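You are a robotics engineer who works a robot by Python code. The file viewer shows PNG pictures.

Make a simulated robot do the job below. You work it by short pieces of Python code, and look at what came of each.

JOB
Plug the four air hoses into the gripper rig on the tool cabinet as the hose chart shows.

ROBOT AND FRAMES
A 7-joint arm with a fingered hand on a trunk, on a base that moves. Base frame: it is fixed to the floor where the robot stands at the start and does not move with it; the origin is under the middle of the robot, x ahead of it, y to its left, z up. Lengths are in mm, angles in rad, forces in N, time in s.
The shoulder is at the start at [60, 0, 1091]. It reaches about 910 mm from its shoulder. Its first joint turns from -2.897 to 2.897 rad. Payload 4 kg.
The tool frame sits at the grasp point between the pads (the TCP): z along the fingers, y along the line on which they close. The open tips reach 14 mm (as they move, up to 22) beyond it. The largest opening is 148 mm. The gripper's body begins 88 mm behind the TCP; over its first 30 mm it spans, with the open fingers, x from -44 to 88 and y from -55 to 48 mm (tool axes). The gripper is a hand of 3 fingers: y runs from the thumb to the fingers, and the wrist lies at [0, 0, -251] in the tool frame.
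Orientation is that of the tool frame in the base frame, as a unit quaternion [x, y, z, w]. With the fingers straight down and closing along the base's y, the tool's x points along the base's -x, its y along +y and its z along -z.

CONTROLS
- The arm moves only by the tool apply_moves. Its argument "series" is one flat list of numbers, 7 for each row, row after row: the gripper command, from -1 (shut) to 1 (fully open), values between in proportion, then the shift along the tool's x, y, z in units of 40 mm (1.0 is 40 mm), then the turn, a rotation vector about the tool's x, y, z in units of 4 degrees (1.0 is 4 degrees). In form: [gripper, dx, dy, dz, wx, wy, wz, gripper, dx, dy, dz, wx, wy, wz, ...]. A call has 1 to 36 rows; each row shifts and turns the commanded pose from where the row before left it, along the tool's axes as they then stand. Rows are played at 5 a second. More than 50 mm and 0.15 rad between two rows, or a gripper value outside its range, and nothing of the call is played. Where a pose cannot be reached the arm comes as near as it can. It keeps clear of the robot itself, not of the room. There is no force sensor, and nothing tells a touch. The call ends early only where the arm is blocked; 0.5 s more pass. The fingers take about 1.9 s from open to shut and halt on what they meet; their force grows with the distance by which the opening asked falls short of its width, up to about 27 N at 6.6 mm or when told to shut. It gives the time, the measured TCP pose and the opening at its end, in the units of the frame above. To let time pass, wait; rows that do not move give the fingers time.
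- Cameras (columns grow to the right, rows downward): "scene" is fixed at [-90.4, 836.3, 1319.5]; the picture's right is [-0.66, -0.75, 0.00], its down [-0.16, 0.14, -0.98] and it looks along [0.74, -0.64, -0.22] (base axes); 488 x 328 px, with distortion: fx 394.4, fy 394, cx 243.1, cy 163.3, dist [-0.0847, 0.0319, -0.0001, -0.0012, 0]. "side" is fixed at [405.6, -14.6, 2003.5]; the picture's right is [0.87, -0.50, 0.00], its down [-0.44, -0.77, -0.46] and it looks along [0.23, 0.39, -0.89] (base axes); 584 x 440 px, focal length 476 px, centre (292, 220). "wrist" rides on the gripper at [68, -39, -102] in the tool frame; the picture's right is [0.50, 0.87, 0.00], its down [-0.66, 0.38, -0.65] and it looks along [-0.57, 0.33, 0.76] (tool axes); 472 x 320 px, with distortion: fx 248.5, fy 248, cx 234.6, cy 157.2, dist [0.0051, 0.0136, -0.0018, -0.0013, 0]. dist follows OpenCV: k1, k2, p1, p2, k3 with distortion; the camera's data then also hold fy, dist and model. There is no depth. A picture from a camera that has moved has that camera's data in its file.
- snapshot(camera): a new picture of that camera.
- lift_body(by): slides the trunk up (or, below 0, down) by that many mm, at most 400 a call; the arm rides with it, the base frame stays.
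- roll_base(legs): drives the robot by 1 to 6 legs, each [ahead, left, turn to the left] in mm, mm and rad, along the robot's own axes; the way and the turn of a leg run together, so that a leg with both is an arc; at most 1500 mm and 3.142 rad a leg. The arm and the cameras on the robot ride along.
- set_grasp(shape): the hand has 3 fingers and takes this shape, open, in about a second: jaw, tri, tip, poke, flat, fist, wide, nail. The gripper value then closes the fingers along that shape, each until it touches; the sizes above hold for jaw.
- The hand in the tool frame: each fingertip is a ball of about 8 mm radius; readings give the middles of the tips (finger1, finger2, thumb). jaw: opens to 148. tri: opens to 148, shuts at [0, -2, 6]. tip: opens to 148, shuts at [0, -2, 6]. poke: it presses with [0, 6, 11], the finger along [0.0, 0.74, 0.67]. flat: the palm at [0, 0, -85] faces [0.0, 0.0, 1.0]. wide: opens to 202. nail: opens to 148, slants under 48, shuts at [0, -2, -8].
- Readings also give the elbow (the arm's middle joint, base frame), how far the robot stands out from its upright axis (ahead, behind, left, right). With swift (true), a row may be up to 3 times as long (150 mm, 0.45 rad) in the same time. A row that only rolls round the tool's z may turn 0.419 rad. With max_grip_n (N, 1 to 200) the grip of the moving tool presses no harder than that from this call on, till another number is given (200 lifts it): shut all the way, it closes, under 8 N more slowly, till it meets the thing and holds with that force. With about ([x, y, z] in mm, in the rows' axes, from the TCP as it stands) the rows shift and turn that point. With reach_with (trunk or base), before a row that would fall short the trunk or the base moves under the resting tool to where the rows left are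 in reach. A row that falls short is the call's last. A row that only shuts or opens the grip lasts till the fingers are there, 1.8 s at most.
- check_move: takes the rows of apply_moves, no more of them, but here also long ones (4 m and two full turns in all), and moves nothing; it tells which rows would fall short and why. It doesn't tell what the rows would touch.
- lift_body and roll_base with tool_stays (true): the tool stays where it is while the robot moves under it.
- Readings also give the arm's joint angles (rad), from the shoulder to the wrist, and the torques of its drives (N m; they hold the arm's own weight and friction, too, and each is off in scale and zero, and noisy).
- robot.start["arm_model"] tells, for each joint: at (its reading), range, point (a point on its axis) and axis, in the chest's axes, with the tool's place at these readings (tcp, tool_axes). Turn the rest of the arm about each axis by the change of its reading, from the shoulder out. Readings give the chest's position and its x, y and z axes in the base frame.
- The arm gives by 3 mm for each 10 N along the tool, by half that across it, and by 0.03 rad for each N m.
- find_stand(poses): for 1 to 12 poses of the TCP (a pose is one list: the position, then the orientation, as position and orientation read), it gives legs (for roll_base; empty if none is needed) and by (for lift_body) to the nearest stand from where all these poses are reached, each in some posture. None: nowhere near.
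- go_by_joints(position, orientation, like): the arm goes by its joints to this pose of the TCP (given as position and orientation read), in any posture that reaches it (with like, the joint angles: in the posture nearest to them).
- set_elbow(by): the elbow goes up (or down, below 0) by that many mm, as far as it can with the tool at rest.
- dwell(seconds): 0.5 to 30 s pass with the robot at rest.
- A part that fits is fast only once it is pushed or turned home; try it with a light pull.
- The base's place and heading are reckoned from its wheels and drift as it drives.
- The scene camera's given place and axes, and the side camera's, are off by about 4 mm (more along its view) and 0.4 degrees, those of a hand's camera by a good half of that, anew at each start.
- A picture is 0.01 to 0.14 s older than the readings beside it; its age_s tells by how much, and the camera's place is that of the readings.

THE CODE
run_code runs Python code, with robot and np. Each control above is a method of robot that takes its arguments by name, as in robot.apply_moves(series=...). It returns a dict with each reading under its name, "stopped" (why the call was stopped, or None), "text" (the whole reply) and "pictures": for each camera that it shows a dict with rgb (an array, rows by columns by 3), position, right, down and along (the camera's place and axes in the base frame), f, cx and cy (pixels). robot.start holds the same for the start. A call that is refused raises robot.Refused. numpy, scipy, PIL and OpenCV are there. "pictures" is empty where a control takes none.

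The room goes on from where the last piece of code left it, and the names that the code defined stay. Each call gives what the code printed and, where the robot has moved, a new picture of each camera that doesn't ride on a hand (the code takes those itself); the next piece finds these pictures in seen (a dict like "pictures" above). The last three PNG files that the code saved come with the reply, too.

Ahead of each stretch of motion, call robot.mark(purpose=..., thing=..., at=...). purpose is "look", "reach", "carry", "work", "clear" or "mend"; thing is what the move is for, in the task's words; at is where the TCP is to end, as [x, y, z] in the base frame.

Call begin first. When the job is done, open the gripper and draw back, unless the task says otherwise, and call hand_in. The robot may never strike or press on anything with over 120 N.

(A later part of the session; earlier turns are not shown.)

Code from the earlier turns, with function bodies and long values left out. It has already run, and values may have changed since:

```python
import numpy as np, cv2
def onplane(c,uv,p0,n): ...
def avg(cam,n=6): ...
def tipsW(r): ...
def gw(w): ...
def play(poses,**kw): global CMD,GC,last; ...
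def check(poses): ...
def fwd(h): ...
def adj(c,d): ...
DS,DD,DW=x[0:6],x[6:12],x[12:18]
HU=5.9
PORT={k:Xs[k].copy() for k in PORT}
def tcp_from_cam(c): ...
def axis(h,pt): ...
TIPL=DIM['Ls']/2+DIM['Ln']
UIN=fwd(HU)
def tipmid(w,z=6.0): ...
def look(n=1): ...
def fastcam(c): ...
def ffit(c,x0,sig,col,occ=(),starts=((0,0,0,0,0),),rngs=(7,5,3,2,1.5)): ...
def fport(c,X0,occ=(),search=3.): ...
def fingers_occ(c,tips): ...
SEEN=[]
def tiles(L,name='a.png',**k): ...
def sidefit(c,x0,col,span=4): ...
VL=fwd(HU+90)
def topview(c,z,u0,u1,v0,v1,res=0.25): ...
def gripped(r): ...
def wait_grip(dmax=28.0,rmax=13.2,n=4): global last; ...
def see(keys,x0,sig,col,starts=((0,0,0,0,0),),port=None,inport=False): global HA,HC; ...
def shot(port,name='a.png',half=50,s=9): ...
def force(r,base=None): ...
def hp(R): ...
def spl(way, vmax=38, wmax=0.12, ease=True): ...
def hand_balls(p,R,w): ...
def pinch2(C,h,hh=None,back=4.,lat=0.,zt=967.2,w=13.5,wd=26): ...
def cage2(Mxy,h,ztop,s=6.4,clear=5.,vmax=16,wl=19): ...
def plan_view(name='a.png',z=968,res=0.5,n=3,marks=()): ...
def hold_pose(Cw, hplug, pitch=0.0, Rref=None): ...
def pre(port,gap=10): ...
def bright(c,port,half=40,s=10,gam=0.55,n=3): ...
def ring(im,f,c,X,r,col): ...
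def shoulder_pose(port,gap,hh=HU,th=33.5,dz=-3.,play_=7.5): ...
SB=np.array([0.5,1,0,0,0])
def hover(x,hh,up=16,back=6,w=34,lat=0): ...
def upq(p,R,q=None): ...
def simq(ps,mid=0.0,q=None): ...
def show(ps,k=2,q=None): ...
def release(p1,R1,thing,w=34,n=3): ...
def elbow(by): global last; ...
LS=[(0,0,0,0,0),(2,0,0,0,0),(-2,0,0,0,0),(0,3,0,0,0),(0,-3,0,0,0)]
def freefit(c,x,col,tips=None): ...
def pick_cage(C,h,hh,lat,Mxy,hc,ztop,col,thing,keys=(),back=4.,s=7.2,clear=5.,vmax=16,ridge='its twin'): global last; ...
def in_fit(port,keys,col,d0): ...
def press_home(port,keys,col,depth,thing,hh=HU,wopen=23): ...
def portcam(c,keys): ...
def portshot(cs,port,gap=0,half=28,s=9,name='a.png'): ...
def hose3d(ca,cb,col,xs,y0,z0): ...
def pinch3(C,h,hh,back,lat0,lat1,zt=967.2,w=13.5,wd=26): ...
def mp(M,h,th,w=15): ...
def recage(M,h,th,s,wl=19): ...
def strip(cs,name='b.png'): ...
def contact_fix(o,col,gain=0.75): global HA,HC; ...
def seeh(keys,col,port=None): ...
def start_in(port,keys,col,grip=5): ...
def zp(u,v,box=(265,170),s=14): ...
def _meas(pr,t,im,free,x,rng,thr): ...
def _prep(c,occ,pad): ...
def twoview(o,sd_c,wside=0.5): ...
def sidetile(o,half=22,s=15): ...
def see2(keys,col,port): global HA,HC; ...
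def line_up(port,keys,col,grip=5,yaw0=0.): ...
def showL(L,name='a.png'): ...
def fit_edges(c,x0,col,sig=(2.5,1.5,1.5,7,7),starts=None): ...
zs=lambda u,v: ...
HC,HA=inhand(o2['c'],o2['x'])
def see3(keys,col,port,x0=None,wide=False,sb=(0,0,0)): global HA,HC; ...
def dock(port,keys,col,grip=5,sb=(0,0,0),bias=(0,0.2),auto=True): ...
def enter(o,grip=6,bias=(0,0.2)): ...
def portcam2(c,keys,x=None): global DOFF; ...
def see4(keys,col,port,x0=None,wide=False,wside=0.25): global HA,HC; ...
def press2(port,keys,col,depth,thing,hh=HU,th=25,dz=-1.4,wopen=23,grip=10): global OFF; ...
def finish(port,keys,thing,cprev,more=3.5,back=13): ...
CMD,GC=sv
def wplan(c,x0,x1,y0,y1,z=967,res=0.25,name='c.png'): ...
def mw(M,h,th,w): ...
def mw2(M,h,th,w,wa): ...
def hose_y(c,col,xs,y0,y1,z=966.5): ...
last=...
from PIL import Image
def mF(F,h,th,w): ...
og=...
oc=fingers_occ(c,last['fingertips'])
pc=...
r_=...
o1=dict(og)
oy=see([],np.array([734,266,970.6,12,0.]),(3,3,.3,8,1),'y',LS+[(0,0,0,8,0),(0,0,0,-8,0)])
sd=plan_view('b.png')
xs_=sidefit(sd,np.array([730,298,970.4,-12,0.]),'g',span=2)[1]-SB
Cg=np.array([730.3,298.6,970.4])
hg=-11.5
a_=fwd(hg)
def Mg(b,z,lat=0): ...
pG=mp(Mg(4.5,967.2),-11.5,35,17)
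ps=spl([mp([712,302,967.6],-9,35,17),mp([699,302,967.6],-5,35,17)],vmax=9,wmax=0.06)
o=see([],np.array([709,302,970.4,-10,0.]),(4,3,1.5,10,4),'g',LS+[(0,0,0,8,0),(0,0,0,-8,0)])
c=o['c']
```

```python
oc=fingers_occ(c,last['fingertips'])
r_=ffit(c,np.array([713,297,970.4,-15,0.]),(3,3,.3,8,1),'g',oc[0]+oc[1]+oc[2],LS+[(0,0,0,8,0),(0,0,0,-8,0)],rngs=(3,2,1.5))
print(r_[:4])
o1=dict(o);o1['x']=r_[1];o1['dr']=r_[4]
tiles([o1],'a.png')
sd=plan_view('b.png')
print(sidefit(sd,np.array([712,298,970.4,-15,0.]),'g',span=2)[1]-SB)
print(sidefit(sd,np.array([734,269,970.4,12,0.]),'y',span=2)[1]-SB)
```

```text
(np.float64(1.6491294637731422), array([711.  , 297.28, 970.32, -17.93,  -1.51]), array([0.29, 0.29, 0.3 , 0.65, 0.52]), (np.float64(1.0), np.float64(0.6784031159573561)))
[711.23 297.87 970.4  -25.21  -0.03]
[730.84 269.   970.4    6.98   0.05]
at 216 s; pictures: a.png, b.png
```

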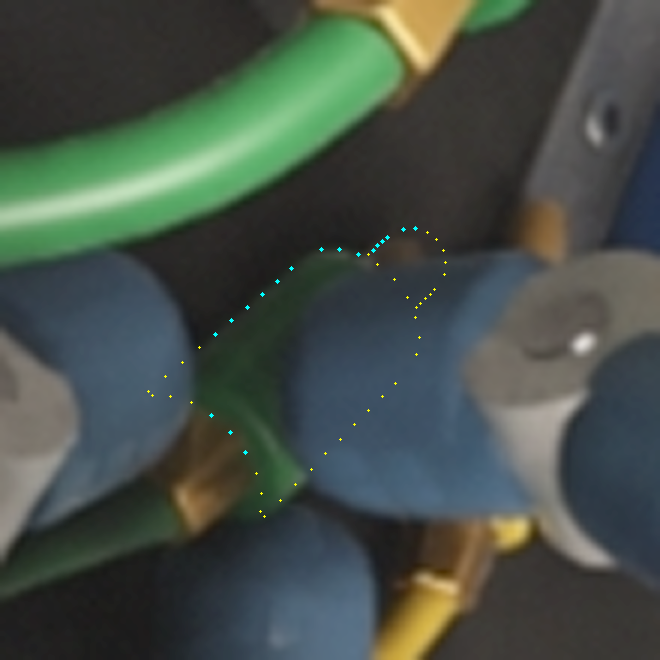

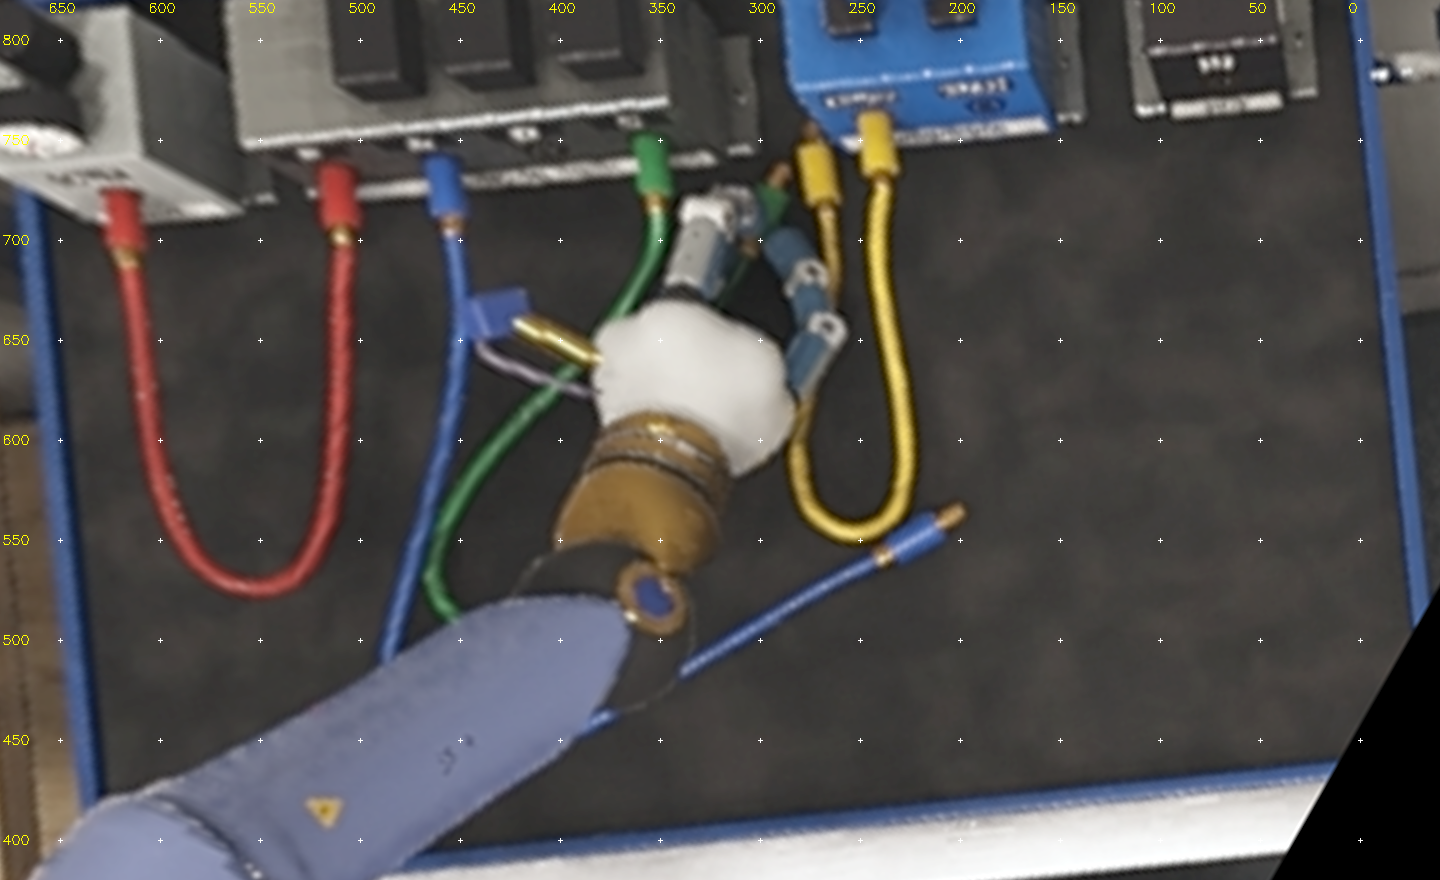

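```python
Cg=np.array([711.1,297.4,970.4]);hg=-20;a_=fwd(hg)
p0,R0=CMD
ps=[(p0+[0,0,1.5],R0,gw(25)),(p0+[0,0,3],R0,gw(25)),mw(Mg(8,971.3),-8,35,25),mw(Mg(3.5,971),-10,35,25),mw(Mg(3,969.2),-10,35,24)]
pG=mp(Mg(3,967.2),-10,35,17)
ps+=[(pG[0]+[0,0,1],pG[1],gw(21.5)),(pG[0],pG[1],gw(13.5)),(pG[0],pG[1],gw(13.5))]
robot.mark(purpose='mend',thing='green hose, free plug: shift the pinch to the middle of its sleeve',at=ps[-1][0].tolist())
play(ps,max_grip_n=4.5)
print(wait_grip(rmax=14,n=2),gripped(last));print(np.array(tipsW(last)).round(1))
o=see([],np.array([711,297.5,970.4,-16,0.]),(3,3,1.,8,3),'g',LS+[(0,0,0,8,0),(0,0,0,-8,0)]);c=o['c']
tiles([o],'a.png')
im=wplan(c,640,780,235,360,z=969,res=0.2,name='c.png')
Image.fromarray(c['rgb']).resize((1416,960),Image.BICUBIC).save('b.png')
```

```text
t 218.2 p [705.5 298.7 978.1] err [-2.1   0.74  1.2 ] rot err deg [-0.06  0.08 -0.18] w 19.8
 tips [[11.1, 4.9, 3.4], [-12.0, 9.2, 4.5], [-0.2, -16.0, 4.8]] q [-0.799, 0.798, -0.773, 2.035, -0.075, -0.394, 1.749] tq [0.43, -13.49, -4.01, -3.19, 0.22, -0.34, 0.09]
True (np.float64(27.827504379660063), np.float64(12.06288198200727))
[[715.3 298.3 986. ]
 [703.4 284.9 970.8]
 [707.2 312.4 968.6]]
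  ports [] cmd-true [ 0.94 -0.73 -1.06] plug [710.89 296.06 970.55 -19.01  -4.79] q [1.   0.78] tips [[3.2, 3.9, 15.7], [-2.3, -12.6, -0.1], [-7.5, 14.6, -2.7]]
at 218 s; pictures: scene, side, a.png, c.png, b.png
```

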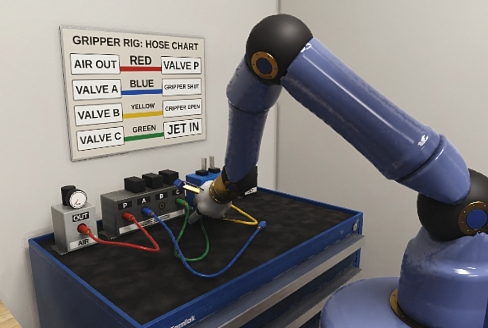

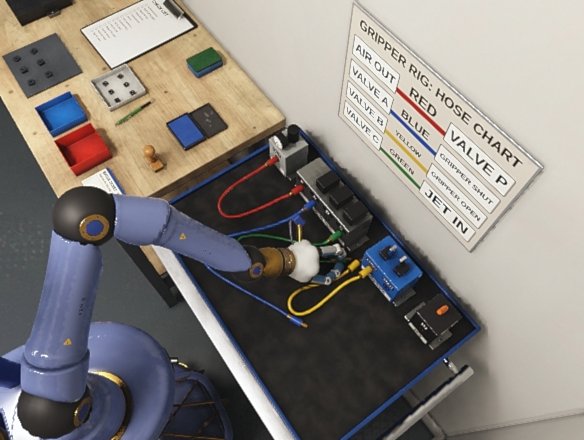

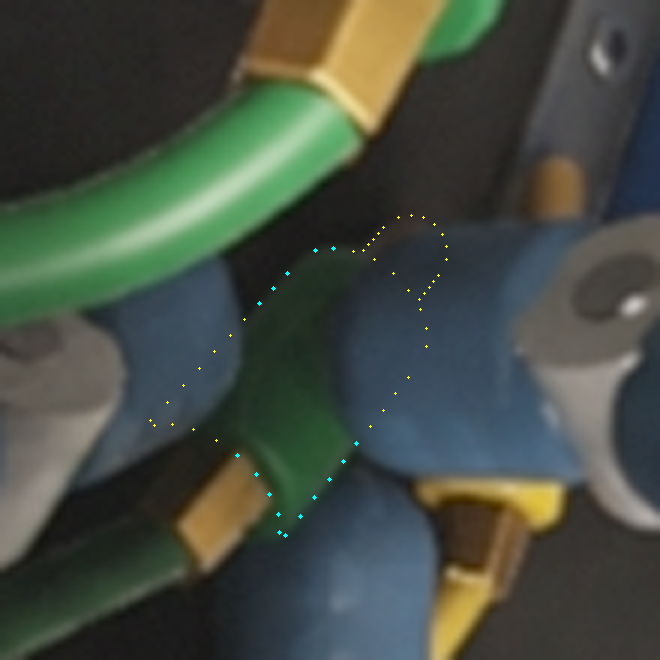

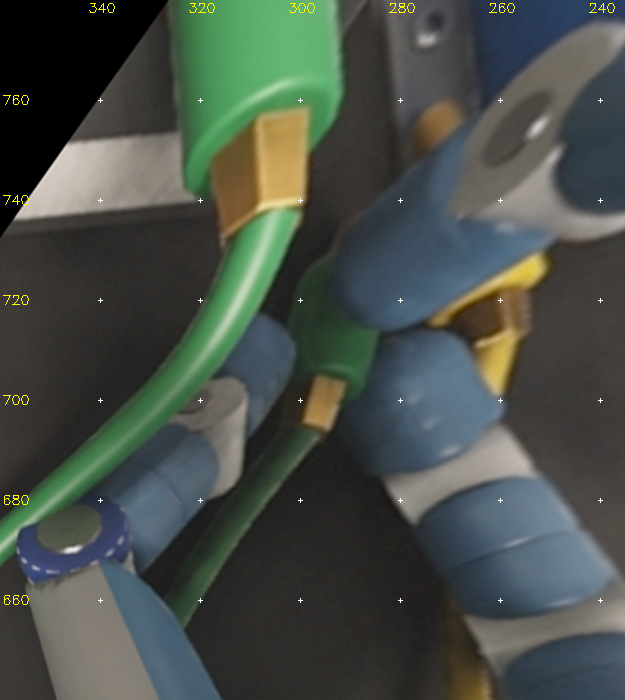

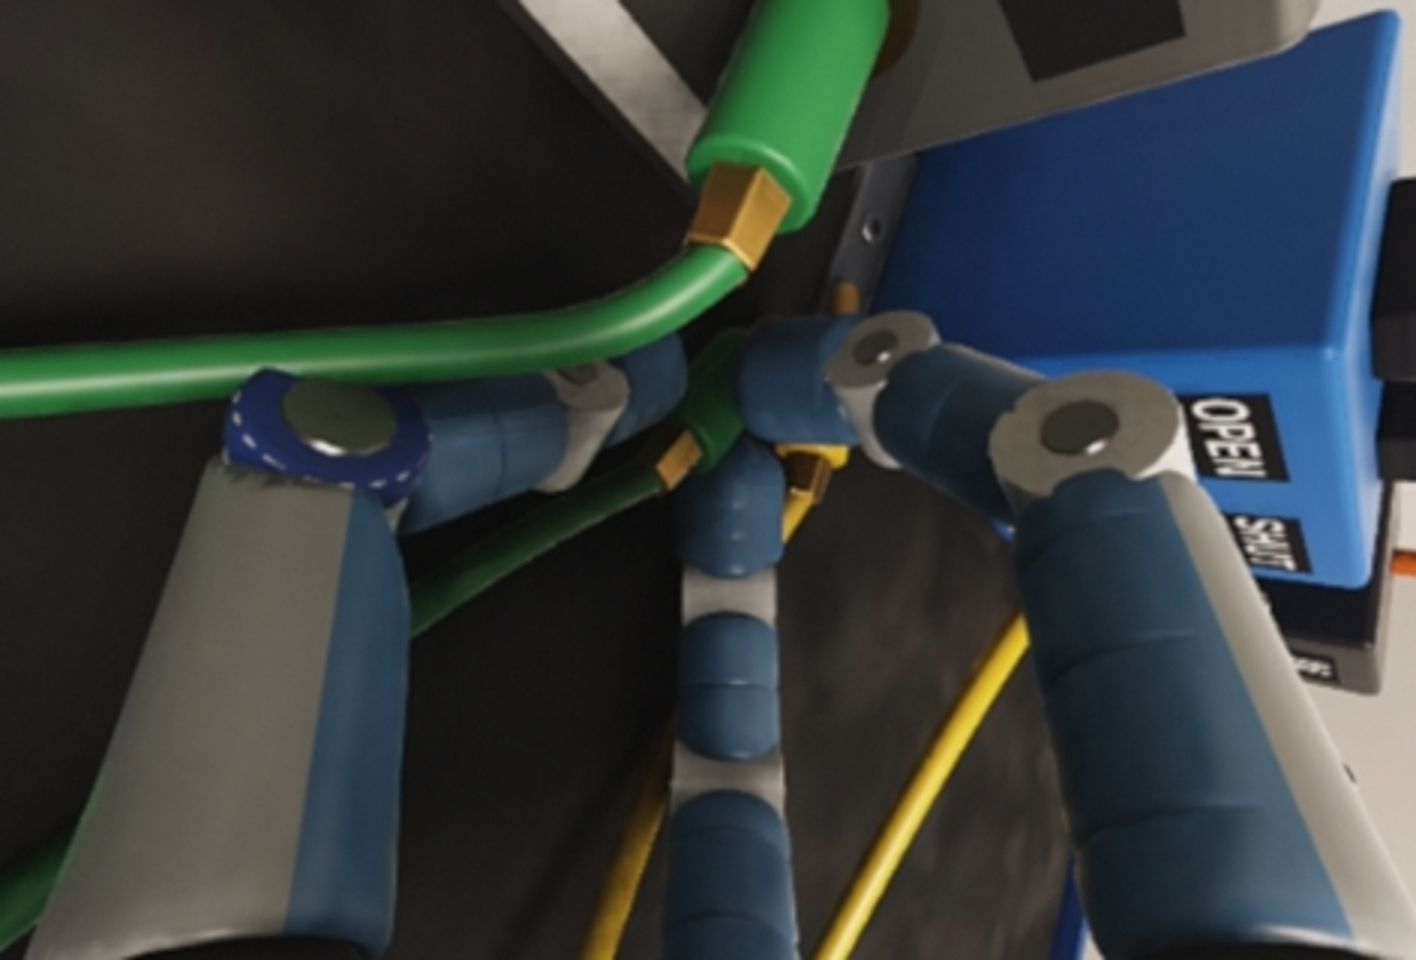

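```python
x0=np.r_[PORT['C']-UIN*13.5,HU,0]
r_=ffit(c,x0,(2,3,.2,2,1),'g',(),LS,rngs=(6,4,3,2));print(r_[1]-x0,r_[:4])
o1=dict(o);o1['x']=r_[1];o1['dr']=r_[4];tiles([o1],'a.png',half=110,s=3)
OFF=np.array([0,0,-0.55])
Mr=PORT['C']-UIN*35+[0,0,13.3]
way=[mp([703,291,981],-7,33),mp([699,285,1008],-3,27),mp([698,296,1031],1,22.5),mp([699.5,324,1033.5],5,21),mp(Mr+[0,0,3],HU,21),mp(Mr,HU,21)]
psL=spl(way,vmax=24,wmax=0.12)
show(psL,1);check(psL)
print(np.array([p[0]+p[1]@tipmid(15) for p in psL]).round(1))
```

```text
[-0.13  1.44 -0.27 -0.17  0.75] (np.float64(1.0075763930104267), array([ 722.25,  339.31, 1011.52,    5.73,    0.75]), array([0.26, 0.13, 0.17, 0.32, 0.45]), (np.float64(0.6842105263157895), np.float64(0.34961460744805367)))
7 rows
[[ 704.17  293.57  984.19   -8.21   34.02   -0.78    0.78   -0.77    2.06   -0.11   -0.45    1.74    0.    301.1   423.88 1362.8 ]
 [ 699.69  287.74 1000.99   -5.31   30.71   -0.77    0.74   -0.79    2.12   -0.15   -0.56    1.71    0.    297.11  416.54 1371.38]
 [ 696.58  285.97 1023.41   -2.07   25.77   -0.77    0.72   -0.82    2.18   -0.16   -0.7     1.68    0.    292.76  411.97 1377.93]
 [ 695.47  298.96 1040.53    1.64   22.16   -0.78    0.7    -0.83    2.21   -0.18   -0.79    1.66    0.    288.1   410.24 1382.68]
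 [ 696.55  321.83 1042.32    4.81   21.02   -0.8     0.7    -0.81    2.2    -0.19   -0.83    1.65    0.    286.48  414.48 1381.3 ]
 [ 697.92  333.7  1038.99    5.78   21.     -0.81    0.72   -0.8     2.19   -0.18   -0.83    1.65    0.    286.64  418.88 1378.36]
 [ 698.19  335.37 1033.93    5.9    21.     -0.81    0.73   -0.8     2.19   -0.17   -0.84    1.65    0.    289.43  421.36 1374.49]]
every row is in reach
fingertips at the last pose, as now bent (base frame): [[705.0, 336.0, 1042.0], [702.0, 322.0, 1027.0], [699.0, 349.0, 1025.0]]
[[ 704.8  293.5  974.4]
 [ 700.9  287.6  991.3]
 [ 698.6  285.9 1013.8]
 [ 698.1  299.  1031.1]
 [ 699.4  322.1 1032.9]
 [ 700.7  334.  1029.6]
 [ 701.   335.7 1024.5]]
at 218 s; pictures: scene, side, a.png
```

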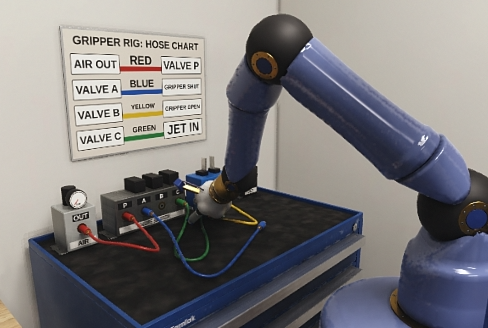

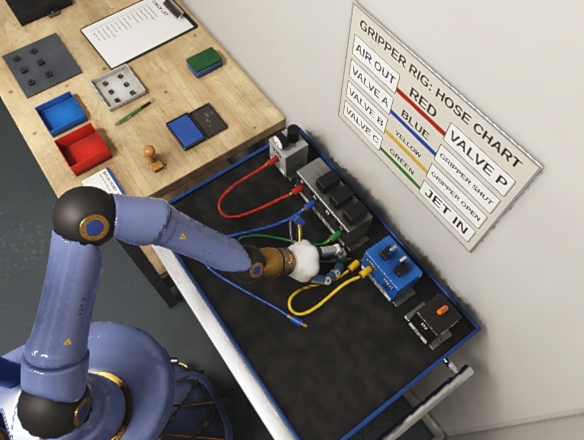

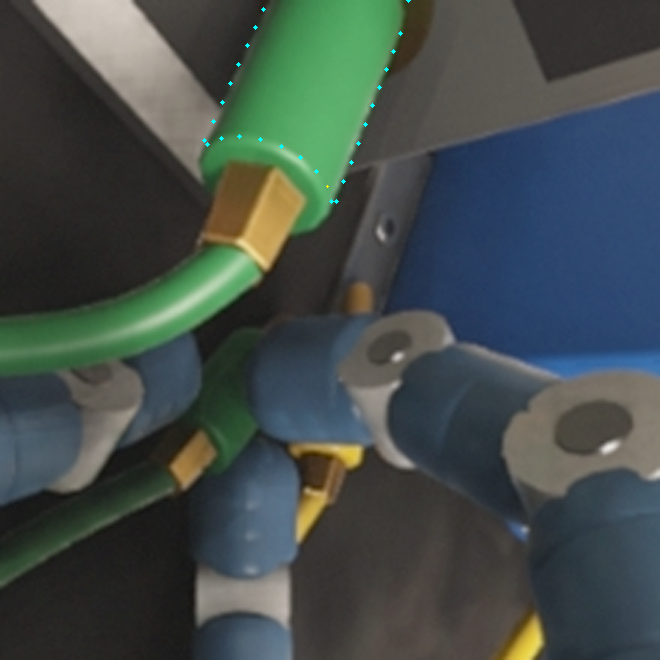

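```python
Mr=PORT['C']-UIN*35+[0,0.9,13.3]
way=[mp([703,291,981],-7,33),mp([699,285,1008],-3,27),mp([698,296,1031],1,22.5),mp([699.5,325,1033.5],5,21),mp(Mr+[0,0,3],HU,21),mp(Mr,HU,21)]
psL=spl(way,vmax=24,wmax=0.12)
robot.mark(purpose='carry',thing='green hose, free plug: rest it on the C plug to take a full grip',at=psL[-1][0].tolist())
play(psL)
print(gripped(last));print(np.array(tipsW(last)).round(1))
o=see([],np.r_[(Mr+4.5*fwd(-3))[:2],1026,-3,8],(3,3,2,10,8),'g',[(0,0,0,0,0),(0,0,0,10,0),(0,0,0,-10,0),(0,0,0,5,6),(0,0,0,-5,-6)]);c=o['c']
tiles([o],'a.png')
Image.fromarray(c['rgb']).resize((1416,960),Image.BICUBIC).save('b.png')
```

```text
t 220.3 p [ 699.6  336.3 1032.4] err [ 1.41  0.03 -1.53] rot err deg [ 0.12  0.28 -0.25] w 17.5
 tips [[11.8, 6.6, 3.8], [-12.0, 9.2, 4.5], [0.0, -16.0, 5.5]] q [-0.822, 0.737, -0.806, 2.187, -0.168, -0.829, 1.66] tq [-0.22, -13.3, -3.18, -3.8, 0.3, -1.0, 0.15]
(np.float64(27.929196193231196), np.float64(13.519099764656376))
[[ 708.   337.3 1043.6]
 [ 703.1  322.6 1025.3]
 [ 700.4  350.3 1023. ]]
  ports [] cmd-true [-0.69  0.06  0.27] plug [ 706.15  335.67 1028.11   -4.2     8.48] q [1.   0.88] tips [[3.5, 1.6, 16.4], [-3.0, -13.4, -1.1], [-7.9, 14.1, -2.7]]
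at 220 s; pictures: scene, side, a.png, b.png
```

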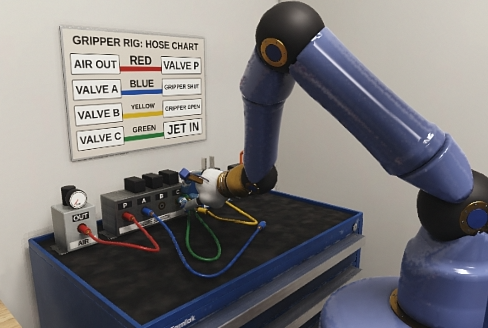

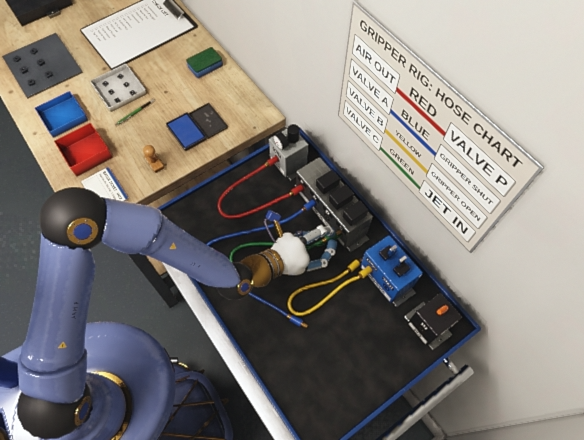

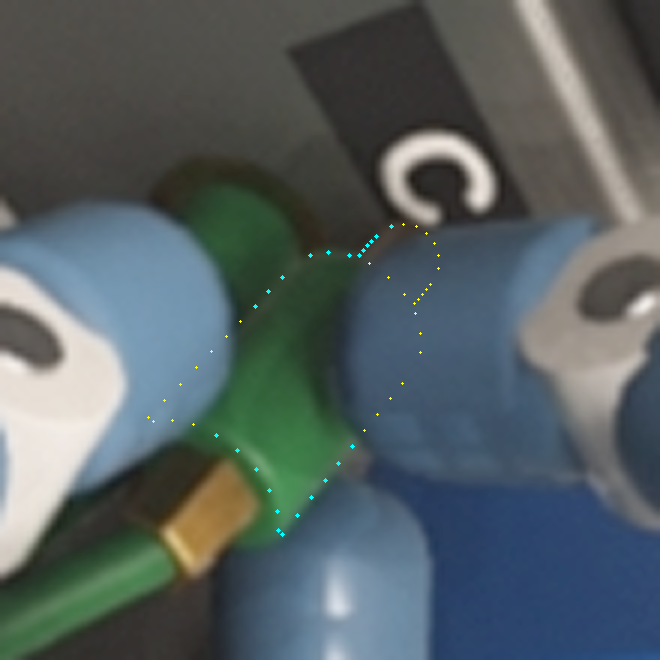

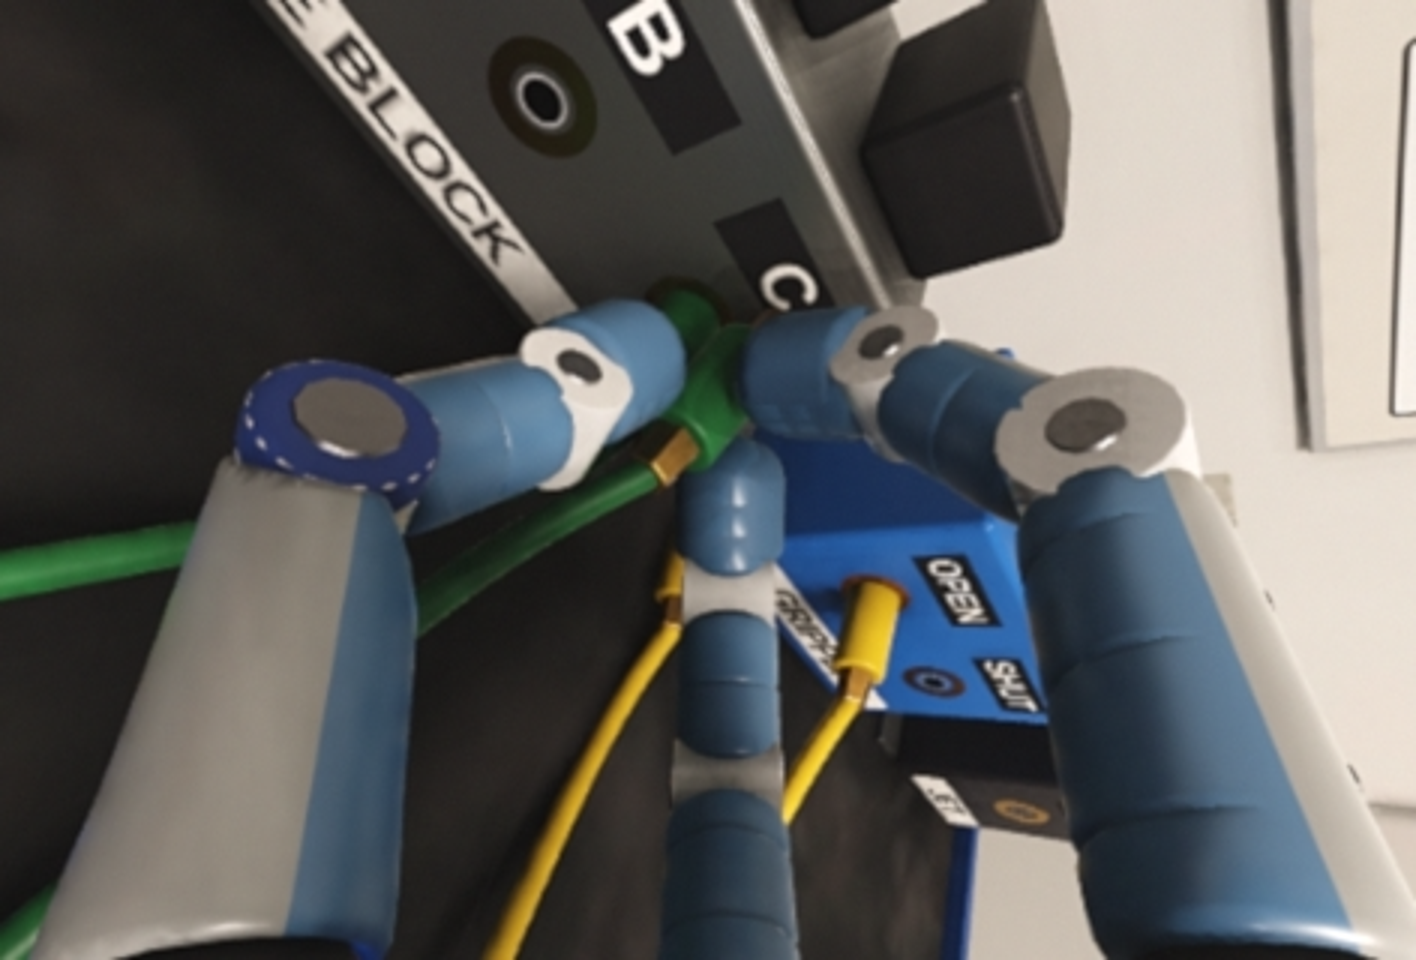

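```python
Mr2=Mr+[-0.8,1.5,0.5]
b=[mp(Mr2,HU-2,21)]+recage(Mr2,HU-2,21,7.3)
robot.mark(purpose='carry',thing='green hose, free plug: take a full grip on it',at=b[-1][0].tolist())
play(b,max_grip_n=6);last=robot.dwell(seconds=0.5);print(last['fingertips'],last['grip_width'],gripped(last))
o=see(['B'],np.r_[(Mr2+5*fwd(0))[:2],1026,0,10],(3,3,2,10,8),'g',[(0,0,0,0,0),(0,0,0,10,0),(0,0,0,-10,0),(0,0,0,5,6),(0,0,0,-5,-6)]);c=o['c']
tiles([o],'a.png')
Image.fromarray(c['rgb']).resize((1416,960),Image.BICUBIC).save('b.png')
```

```text
t 222.2 p [ 698.7  338.5 1025. ] err [ 1.5   0.65 -1.66] rot err deg [ 0.14  0.14 -0.27] w 16.4
 tips [[11.8, 5.7, 5.0], [-11.3, 7.8, 4.6], [-0.2, -15.0, 5.0]] q [-0.86, 0.771, -0.824, 2.187, -0.11, -0.82, 1.672] tq [-0.52, -13.53, -3.71, -3.18, 0.36, -0.85, 0.09]
[[11.8, 5.7, 5.0], [-12.1, 8.7, 5.0], [-0.2, -15.0, 5.0]] 16.5 (np.float64(26.519803920843756), np.float64(13.069099764656377))
  ports [('B', 0.98)] cmd-true [-0.75 -0.46 -0.1 ] plug [ 706.8   338.48 1025.5     1.66    9.97] q [1.   0.62] tips [[2.5, 1.4, 11.4], [-6.9, -13.4, -5.2], [-8.7, 13.1, -6.3]]
at 223 s; pictures: scene, side, a.png, b.png
```

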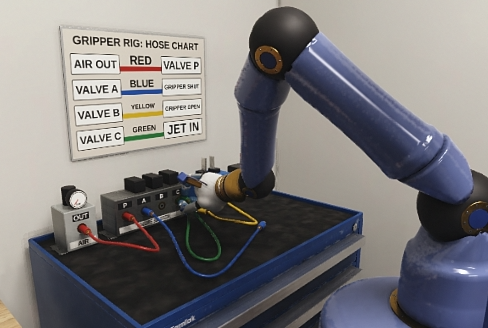

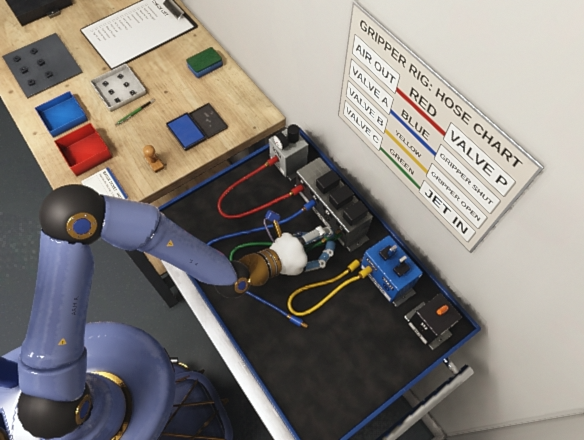

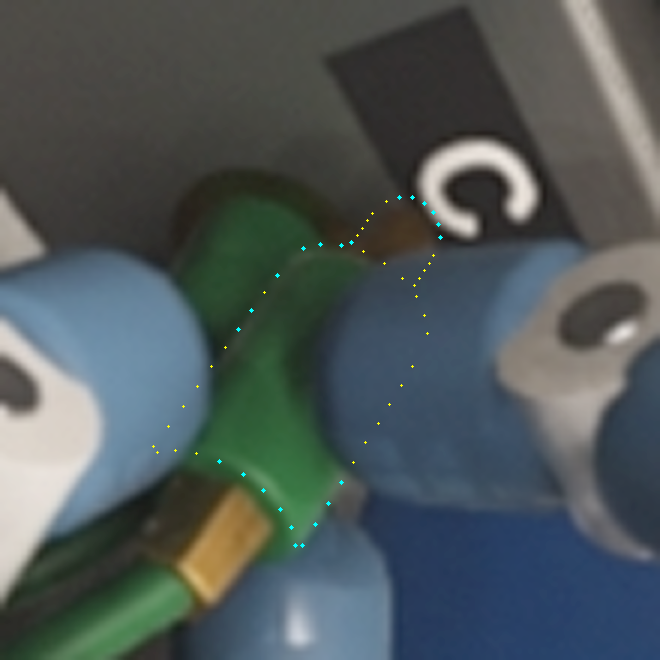

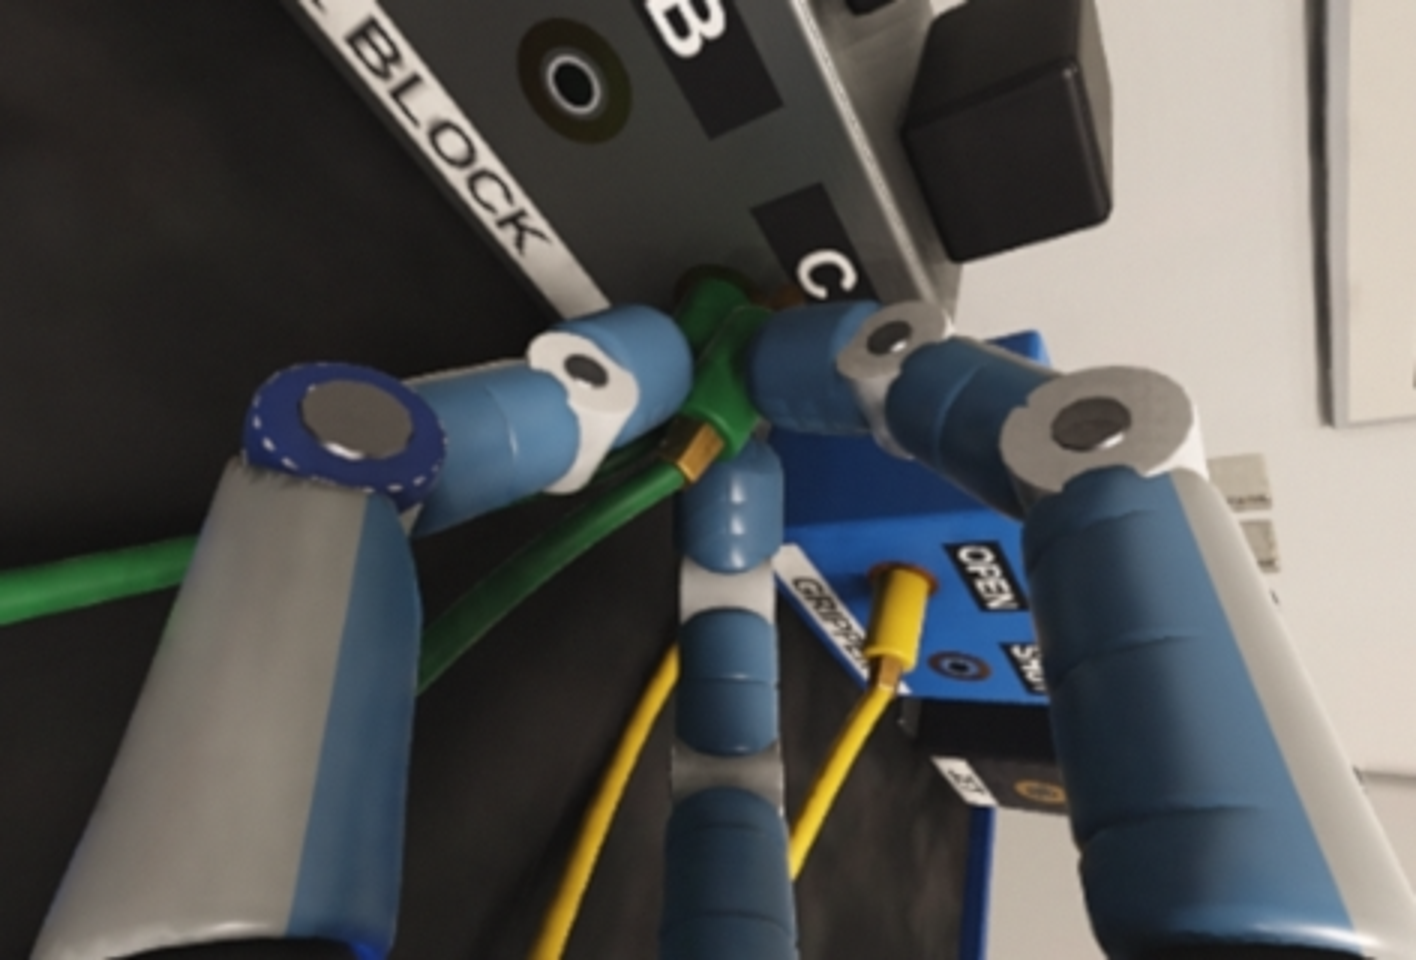

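```python
print(HC,HA)
way=[hold_pose([703,336,1037],1.7,9),hold_pose([702,290,1050],0,8),hold_pose([708,200,1050],2,7),hold_pose([714,110,1037],10,4),hold_pose(pre('IN',14),16,0)]
psC=spl(way,vmax=38,wmax=0.1)
show(psC,1);check(psC)
```

```text
[1.55 1.37 8.71] [0.43 0.29 0.86]
10 rows
[[ 693.94  333.83 1040.14    3.64   22.32   -0.87    0.71   -0.84    2.2    -0.15   -0.77    1.67    0.    277.12  427.48 1379.92]
 [ 693.27  305.68 1049.51    2.36   22.91   -0.82    0.67   -0.86    2.21   -0.22   -0.76    1.68    0.    278.29  411.25 1389.47]
 [ 693.93  268.45 1051.08    2.26   23.4    -0.72    0.66   -0.86    2.21   -0.34   -0.8     1.72    0.    289.96  389.81 1392.75]
 [ 696.75  231.21 1051.14    3.09   23.74   -0.59    0.66   -0.85    2.19   -0.47   -0.85    1.76    0.    304.66  366.74 1391.88]
 [ 699.6   193.98 1051.09    4.34   24.24   -0.47    0.68   -0.84    2.14   -0.61   -0.9     1.81    0.    318.98  342.75 1388.64]
 [ 701.82  156.86 1047.88    7.07   25.19   -0.33    0.71   -0.83    2.08   -0.77   -0.98    1.87    0.    335.33  315.26 1380.94]
 [ 704.34  120.2  1041.33   10.88   26.57   -0.19    0.76   -0.82    1.97   -0.93   -1.07    1.93    0.    353.07  285.38 1367.25]
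 [ 708.57   85.03 1029.89   14.85   28.68   -0.07    0.84   -0.82    1.84   -1.06   -1.14    2.      0.    370.52  255.29 1347.26]
 [ 711.81   67.63 1019.52   17.14   30.29   -0.01    0.89   -0.82    1.75   -1.12   -1.18    2.03    0.    380.07  239.21 1332.86]
 [ 713.49   60.29 1014.     18.23   31.13    0.02    0.92   -0.82    1.71   -1.15   -1.2     2.05    0.    384.22  232.03 1325.62]]
every row is in reach
fingertips at the last pose, as now bent (base frame): [[722.0, 64.0, 1024.0], [718.0, 47.0, 1007.0], [709.0, 73.0, 1005.0]]
at 223 s; pictures: scene, side
```

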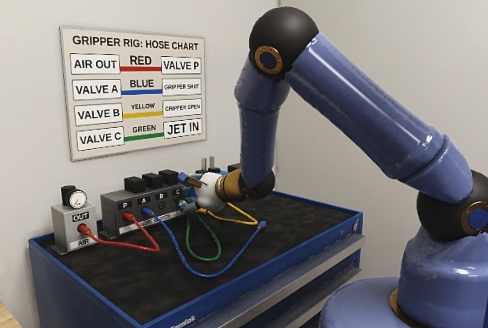

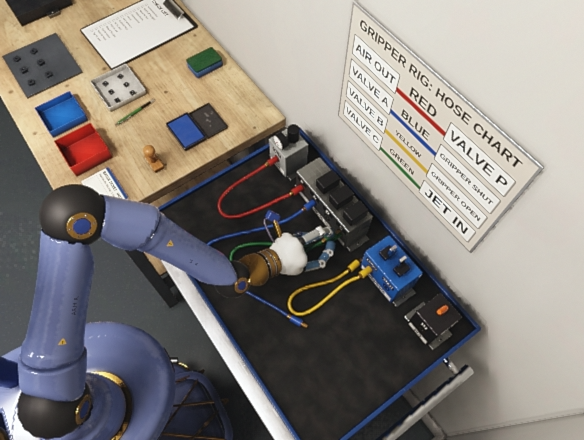

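```python
sc=adj(avg('scene',1),DS)
Pw=onplane(sc,(279,100),PORT['C']+UIN*110,UIN);print('room corner',Pw)
assert Pw[1]<-200
robot.mark(purpose='carry',thing='green hose, free plug to JET IN',at=psC[-1][0].tolist())
play(psC,max_grip_n=5)
print(gripped(last))
DOFF=None
o=see4([],'g','IN',wide=True)
tiles([o],'a.png')
Image.fromarray(o['c']['rgb']).resize((1416,960),Image.BICUBIC).save('b.png')
sd=plan_view('c.png')
```

```text
room corner [ 901.46 -193.64 1236.71]
Traceback (most recent call last):
  File "code141", line 3, in <module>
    assert Pw[1]<-200
           ^^^^^^^^^^
AssertionError
at 223 s; pictures: none, as the robot has not moved
```

```python
robot.mark(purpose='carry',thing='green hose, free plug to JET IN',at=psC[-1][0].tolist())
play(psC,max_grip_n=5)
print(gripped(last))
DOFF=None
o=see4([],'g','IN',wide=True)
tiles([o],'a.png')
Image.fromarray(o['c']['rgb']).resize((1416,960),Image.BICUBIC).save('b.png')
sd=plan_view('c.png')
```

```text
t 225.7 p [ 714.1   59.4 1015.5] err [ 0.61 -0.89  1.5 ] rot err deg [-0.09  0.08 -0.48] w 14.8
 tips [[11.3, 5.7, 3.9], [-11.8, 6.8, 4.5], [0.0, -15.3, 5.6]] q [0.014, 0.909, -0.81, 1.709, -1.154, -1.185, 2.053] tq [-0.3, -17.02, -4.15, -4.2, 0.72, -0.5, 0.09]
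(np.float64(25.077081169865046), np.float64(12.636087062764158))
    IN [ 0.29 -2.8  -1.25] 0.91 0.81 True
  wrist [ 721.61   63.48 1013.75   -1.     -4.41] [0.75 0.78] [-14.28  -2.47  -0.23]
   two views [ 722.62   62.13 1012.23   -4.43   -5.67] sd [0.66 0.34 0.88 1.01 1.67] [[-0.6, 3.4, 12.6], [-3.1, -11.7, -4.7], [-11.8, 11.7, -6.7]] [-13.72  -5.59  -2.37] 28
at 226 s; pictures: scene, side, a.png, b.png, c.png
```

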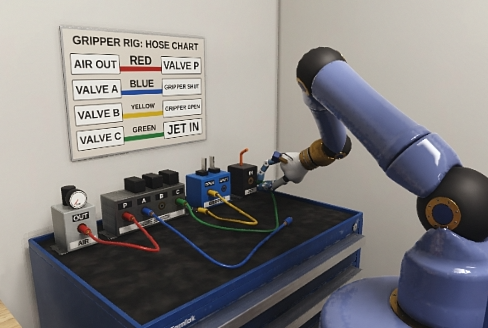

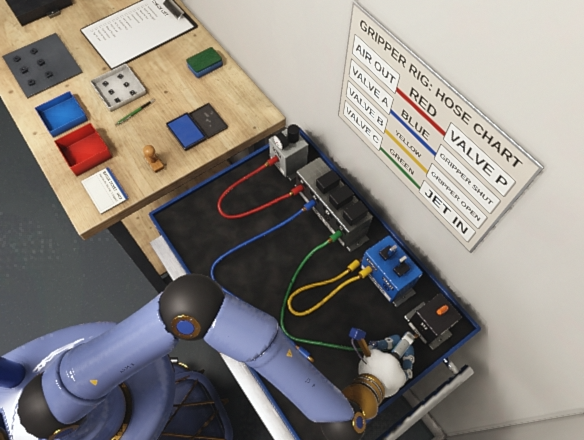

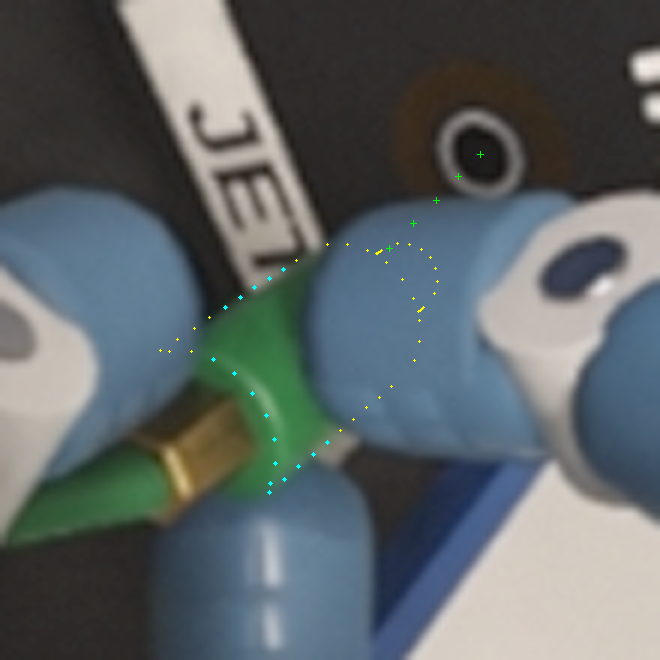

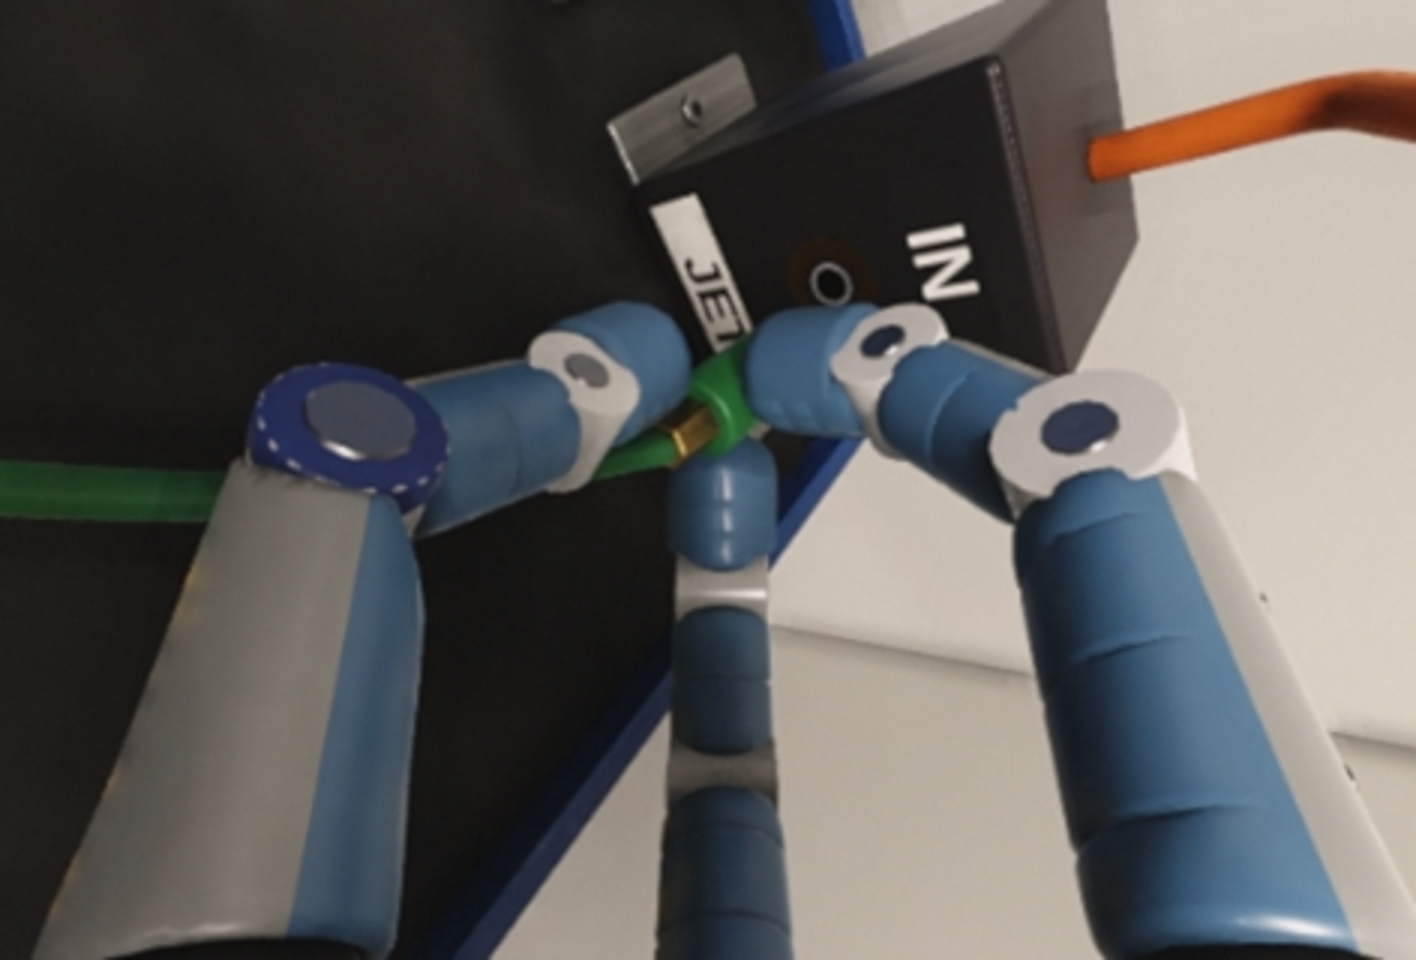

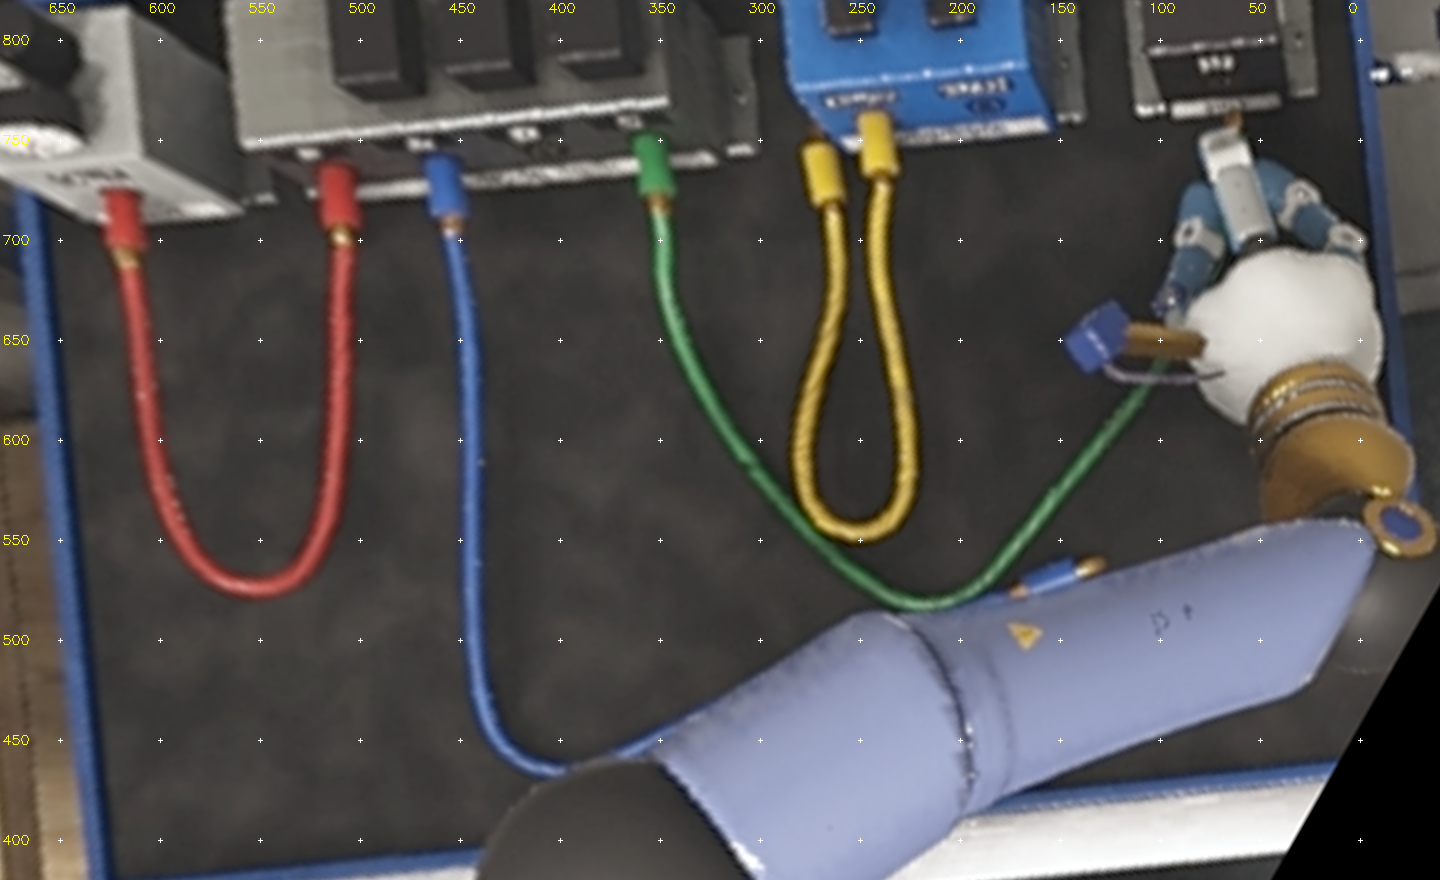

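```python
sd=adj(avg('side',3),DD);sc=adj(avg('scene',3),DS)
def ov(c_,x,port,half,s,gam=0.6):
    pr=fastcam(c_)[0];u=pr((PORT[port]-UIN*18)[None])[0];x0,y0=int(u[0]-half),int(u[1]-half)
    im=c_['rgb'][y0:y0+2*half,x0:x0+2*half];im=(np.clip(im/255.,0,1)**gam*255).astype(np.uint8)
    im=cv2.resize(im,None,fx=s,fy=s,interpolation=cv2.INTER_CUBIC);f=lambda X:tuple(((pr(np.array(X)[None])[0]-[x0,y0]+0.5)*s).astype(int).tolist())
    for a in np.arange(0,360,20):
        e=VL*np.cos(np.radians(a))+np.array([0,0,np.sin(np.radians(a))]);cv2.circle(im,f(PORT[port]+e*11),1,(255,0,0),-1)
    cv2.drawMarker(im,f(PORT[port]),(255,0,0),0,9)
    for t in(-22.5,-13.5,13.5,TIPL): cv2.drawMarker(im,f(x[:3]+axis(x[3],x[4])*t),(0,255,255),0,7)
    return im
Image.fromarray(np.hstack([ov(sd,o['x'],'IN',22,15),ov(sc,o['x'],'IN',22,15)])).save('a.png')
print(DOFF, fport(sd,PORT['IN'],(),search=4.),fport(sc,PORT['IN'],(),search=4.))
print(np.array(tipsW(last)).round(1))
```

```text
[0.86 1.54 2.08] (array([ 0.4 , -3.86, -2.44]), np.float32(0.7853435), np.float32(1.0)) (array([-0.06,  0.63,  0.38]), np.float32(0.89539856), np.float32(1.0))
[[ 723.3   63.  1024.3]
 [ 717.9   48.3 1007.3]
 [ 710.9   72.3 1006.1]]
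at 226 s; pictures: a.png
```

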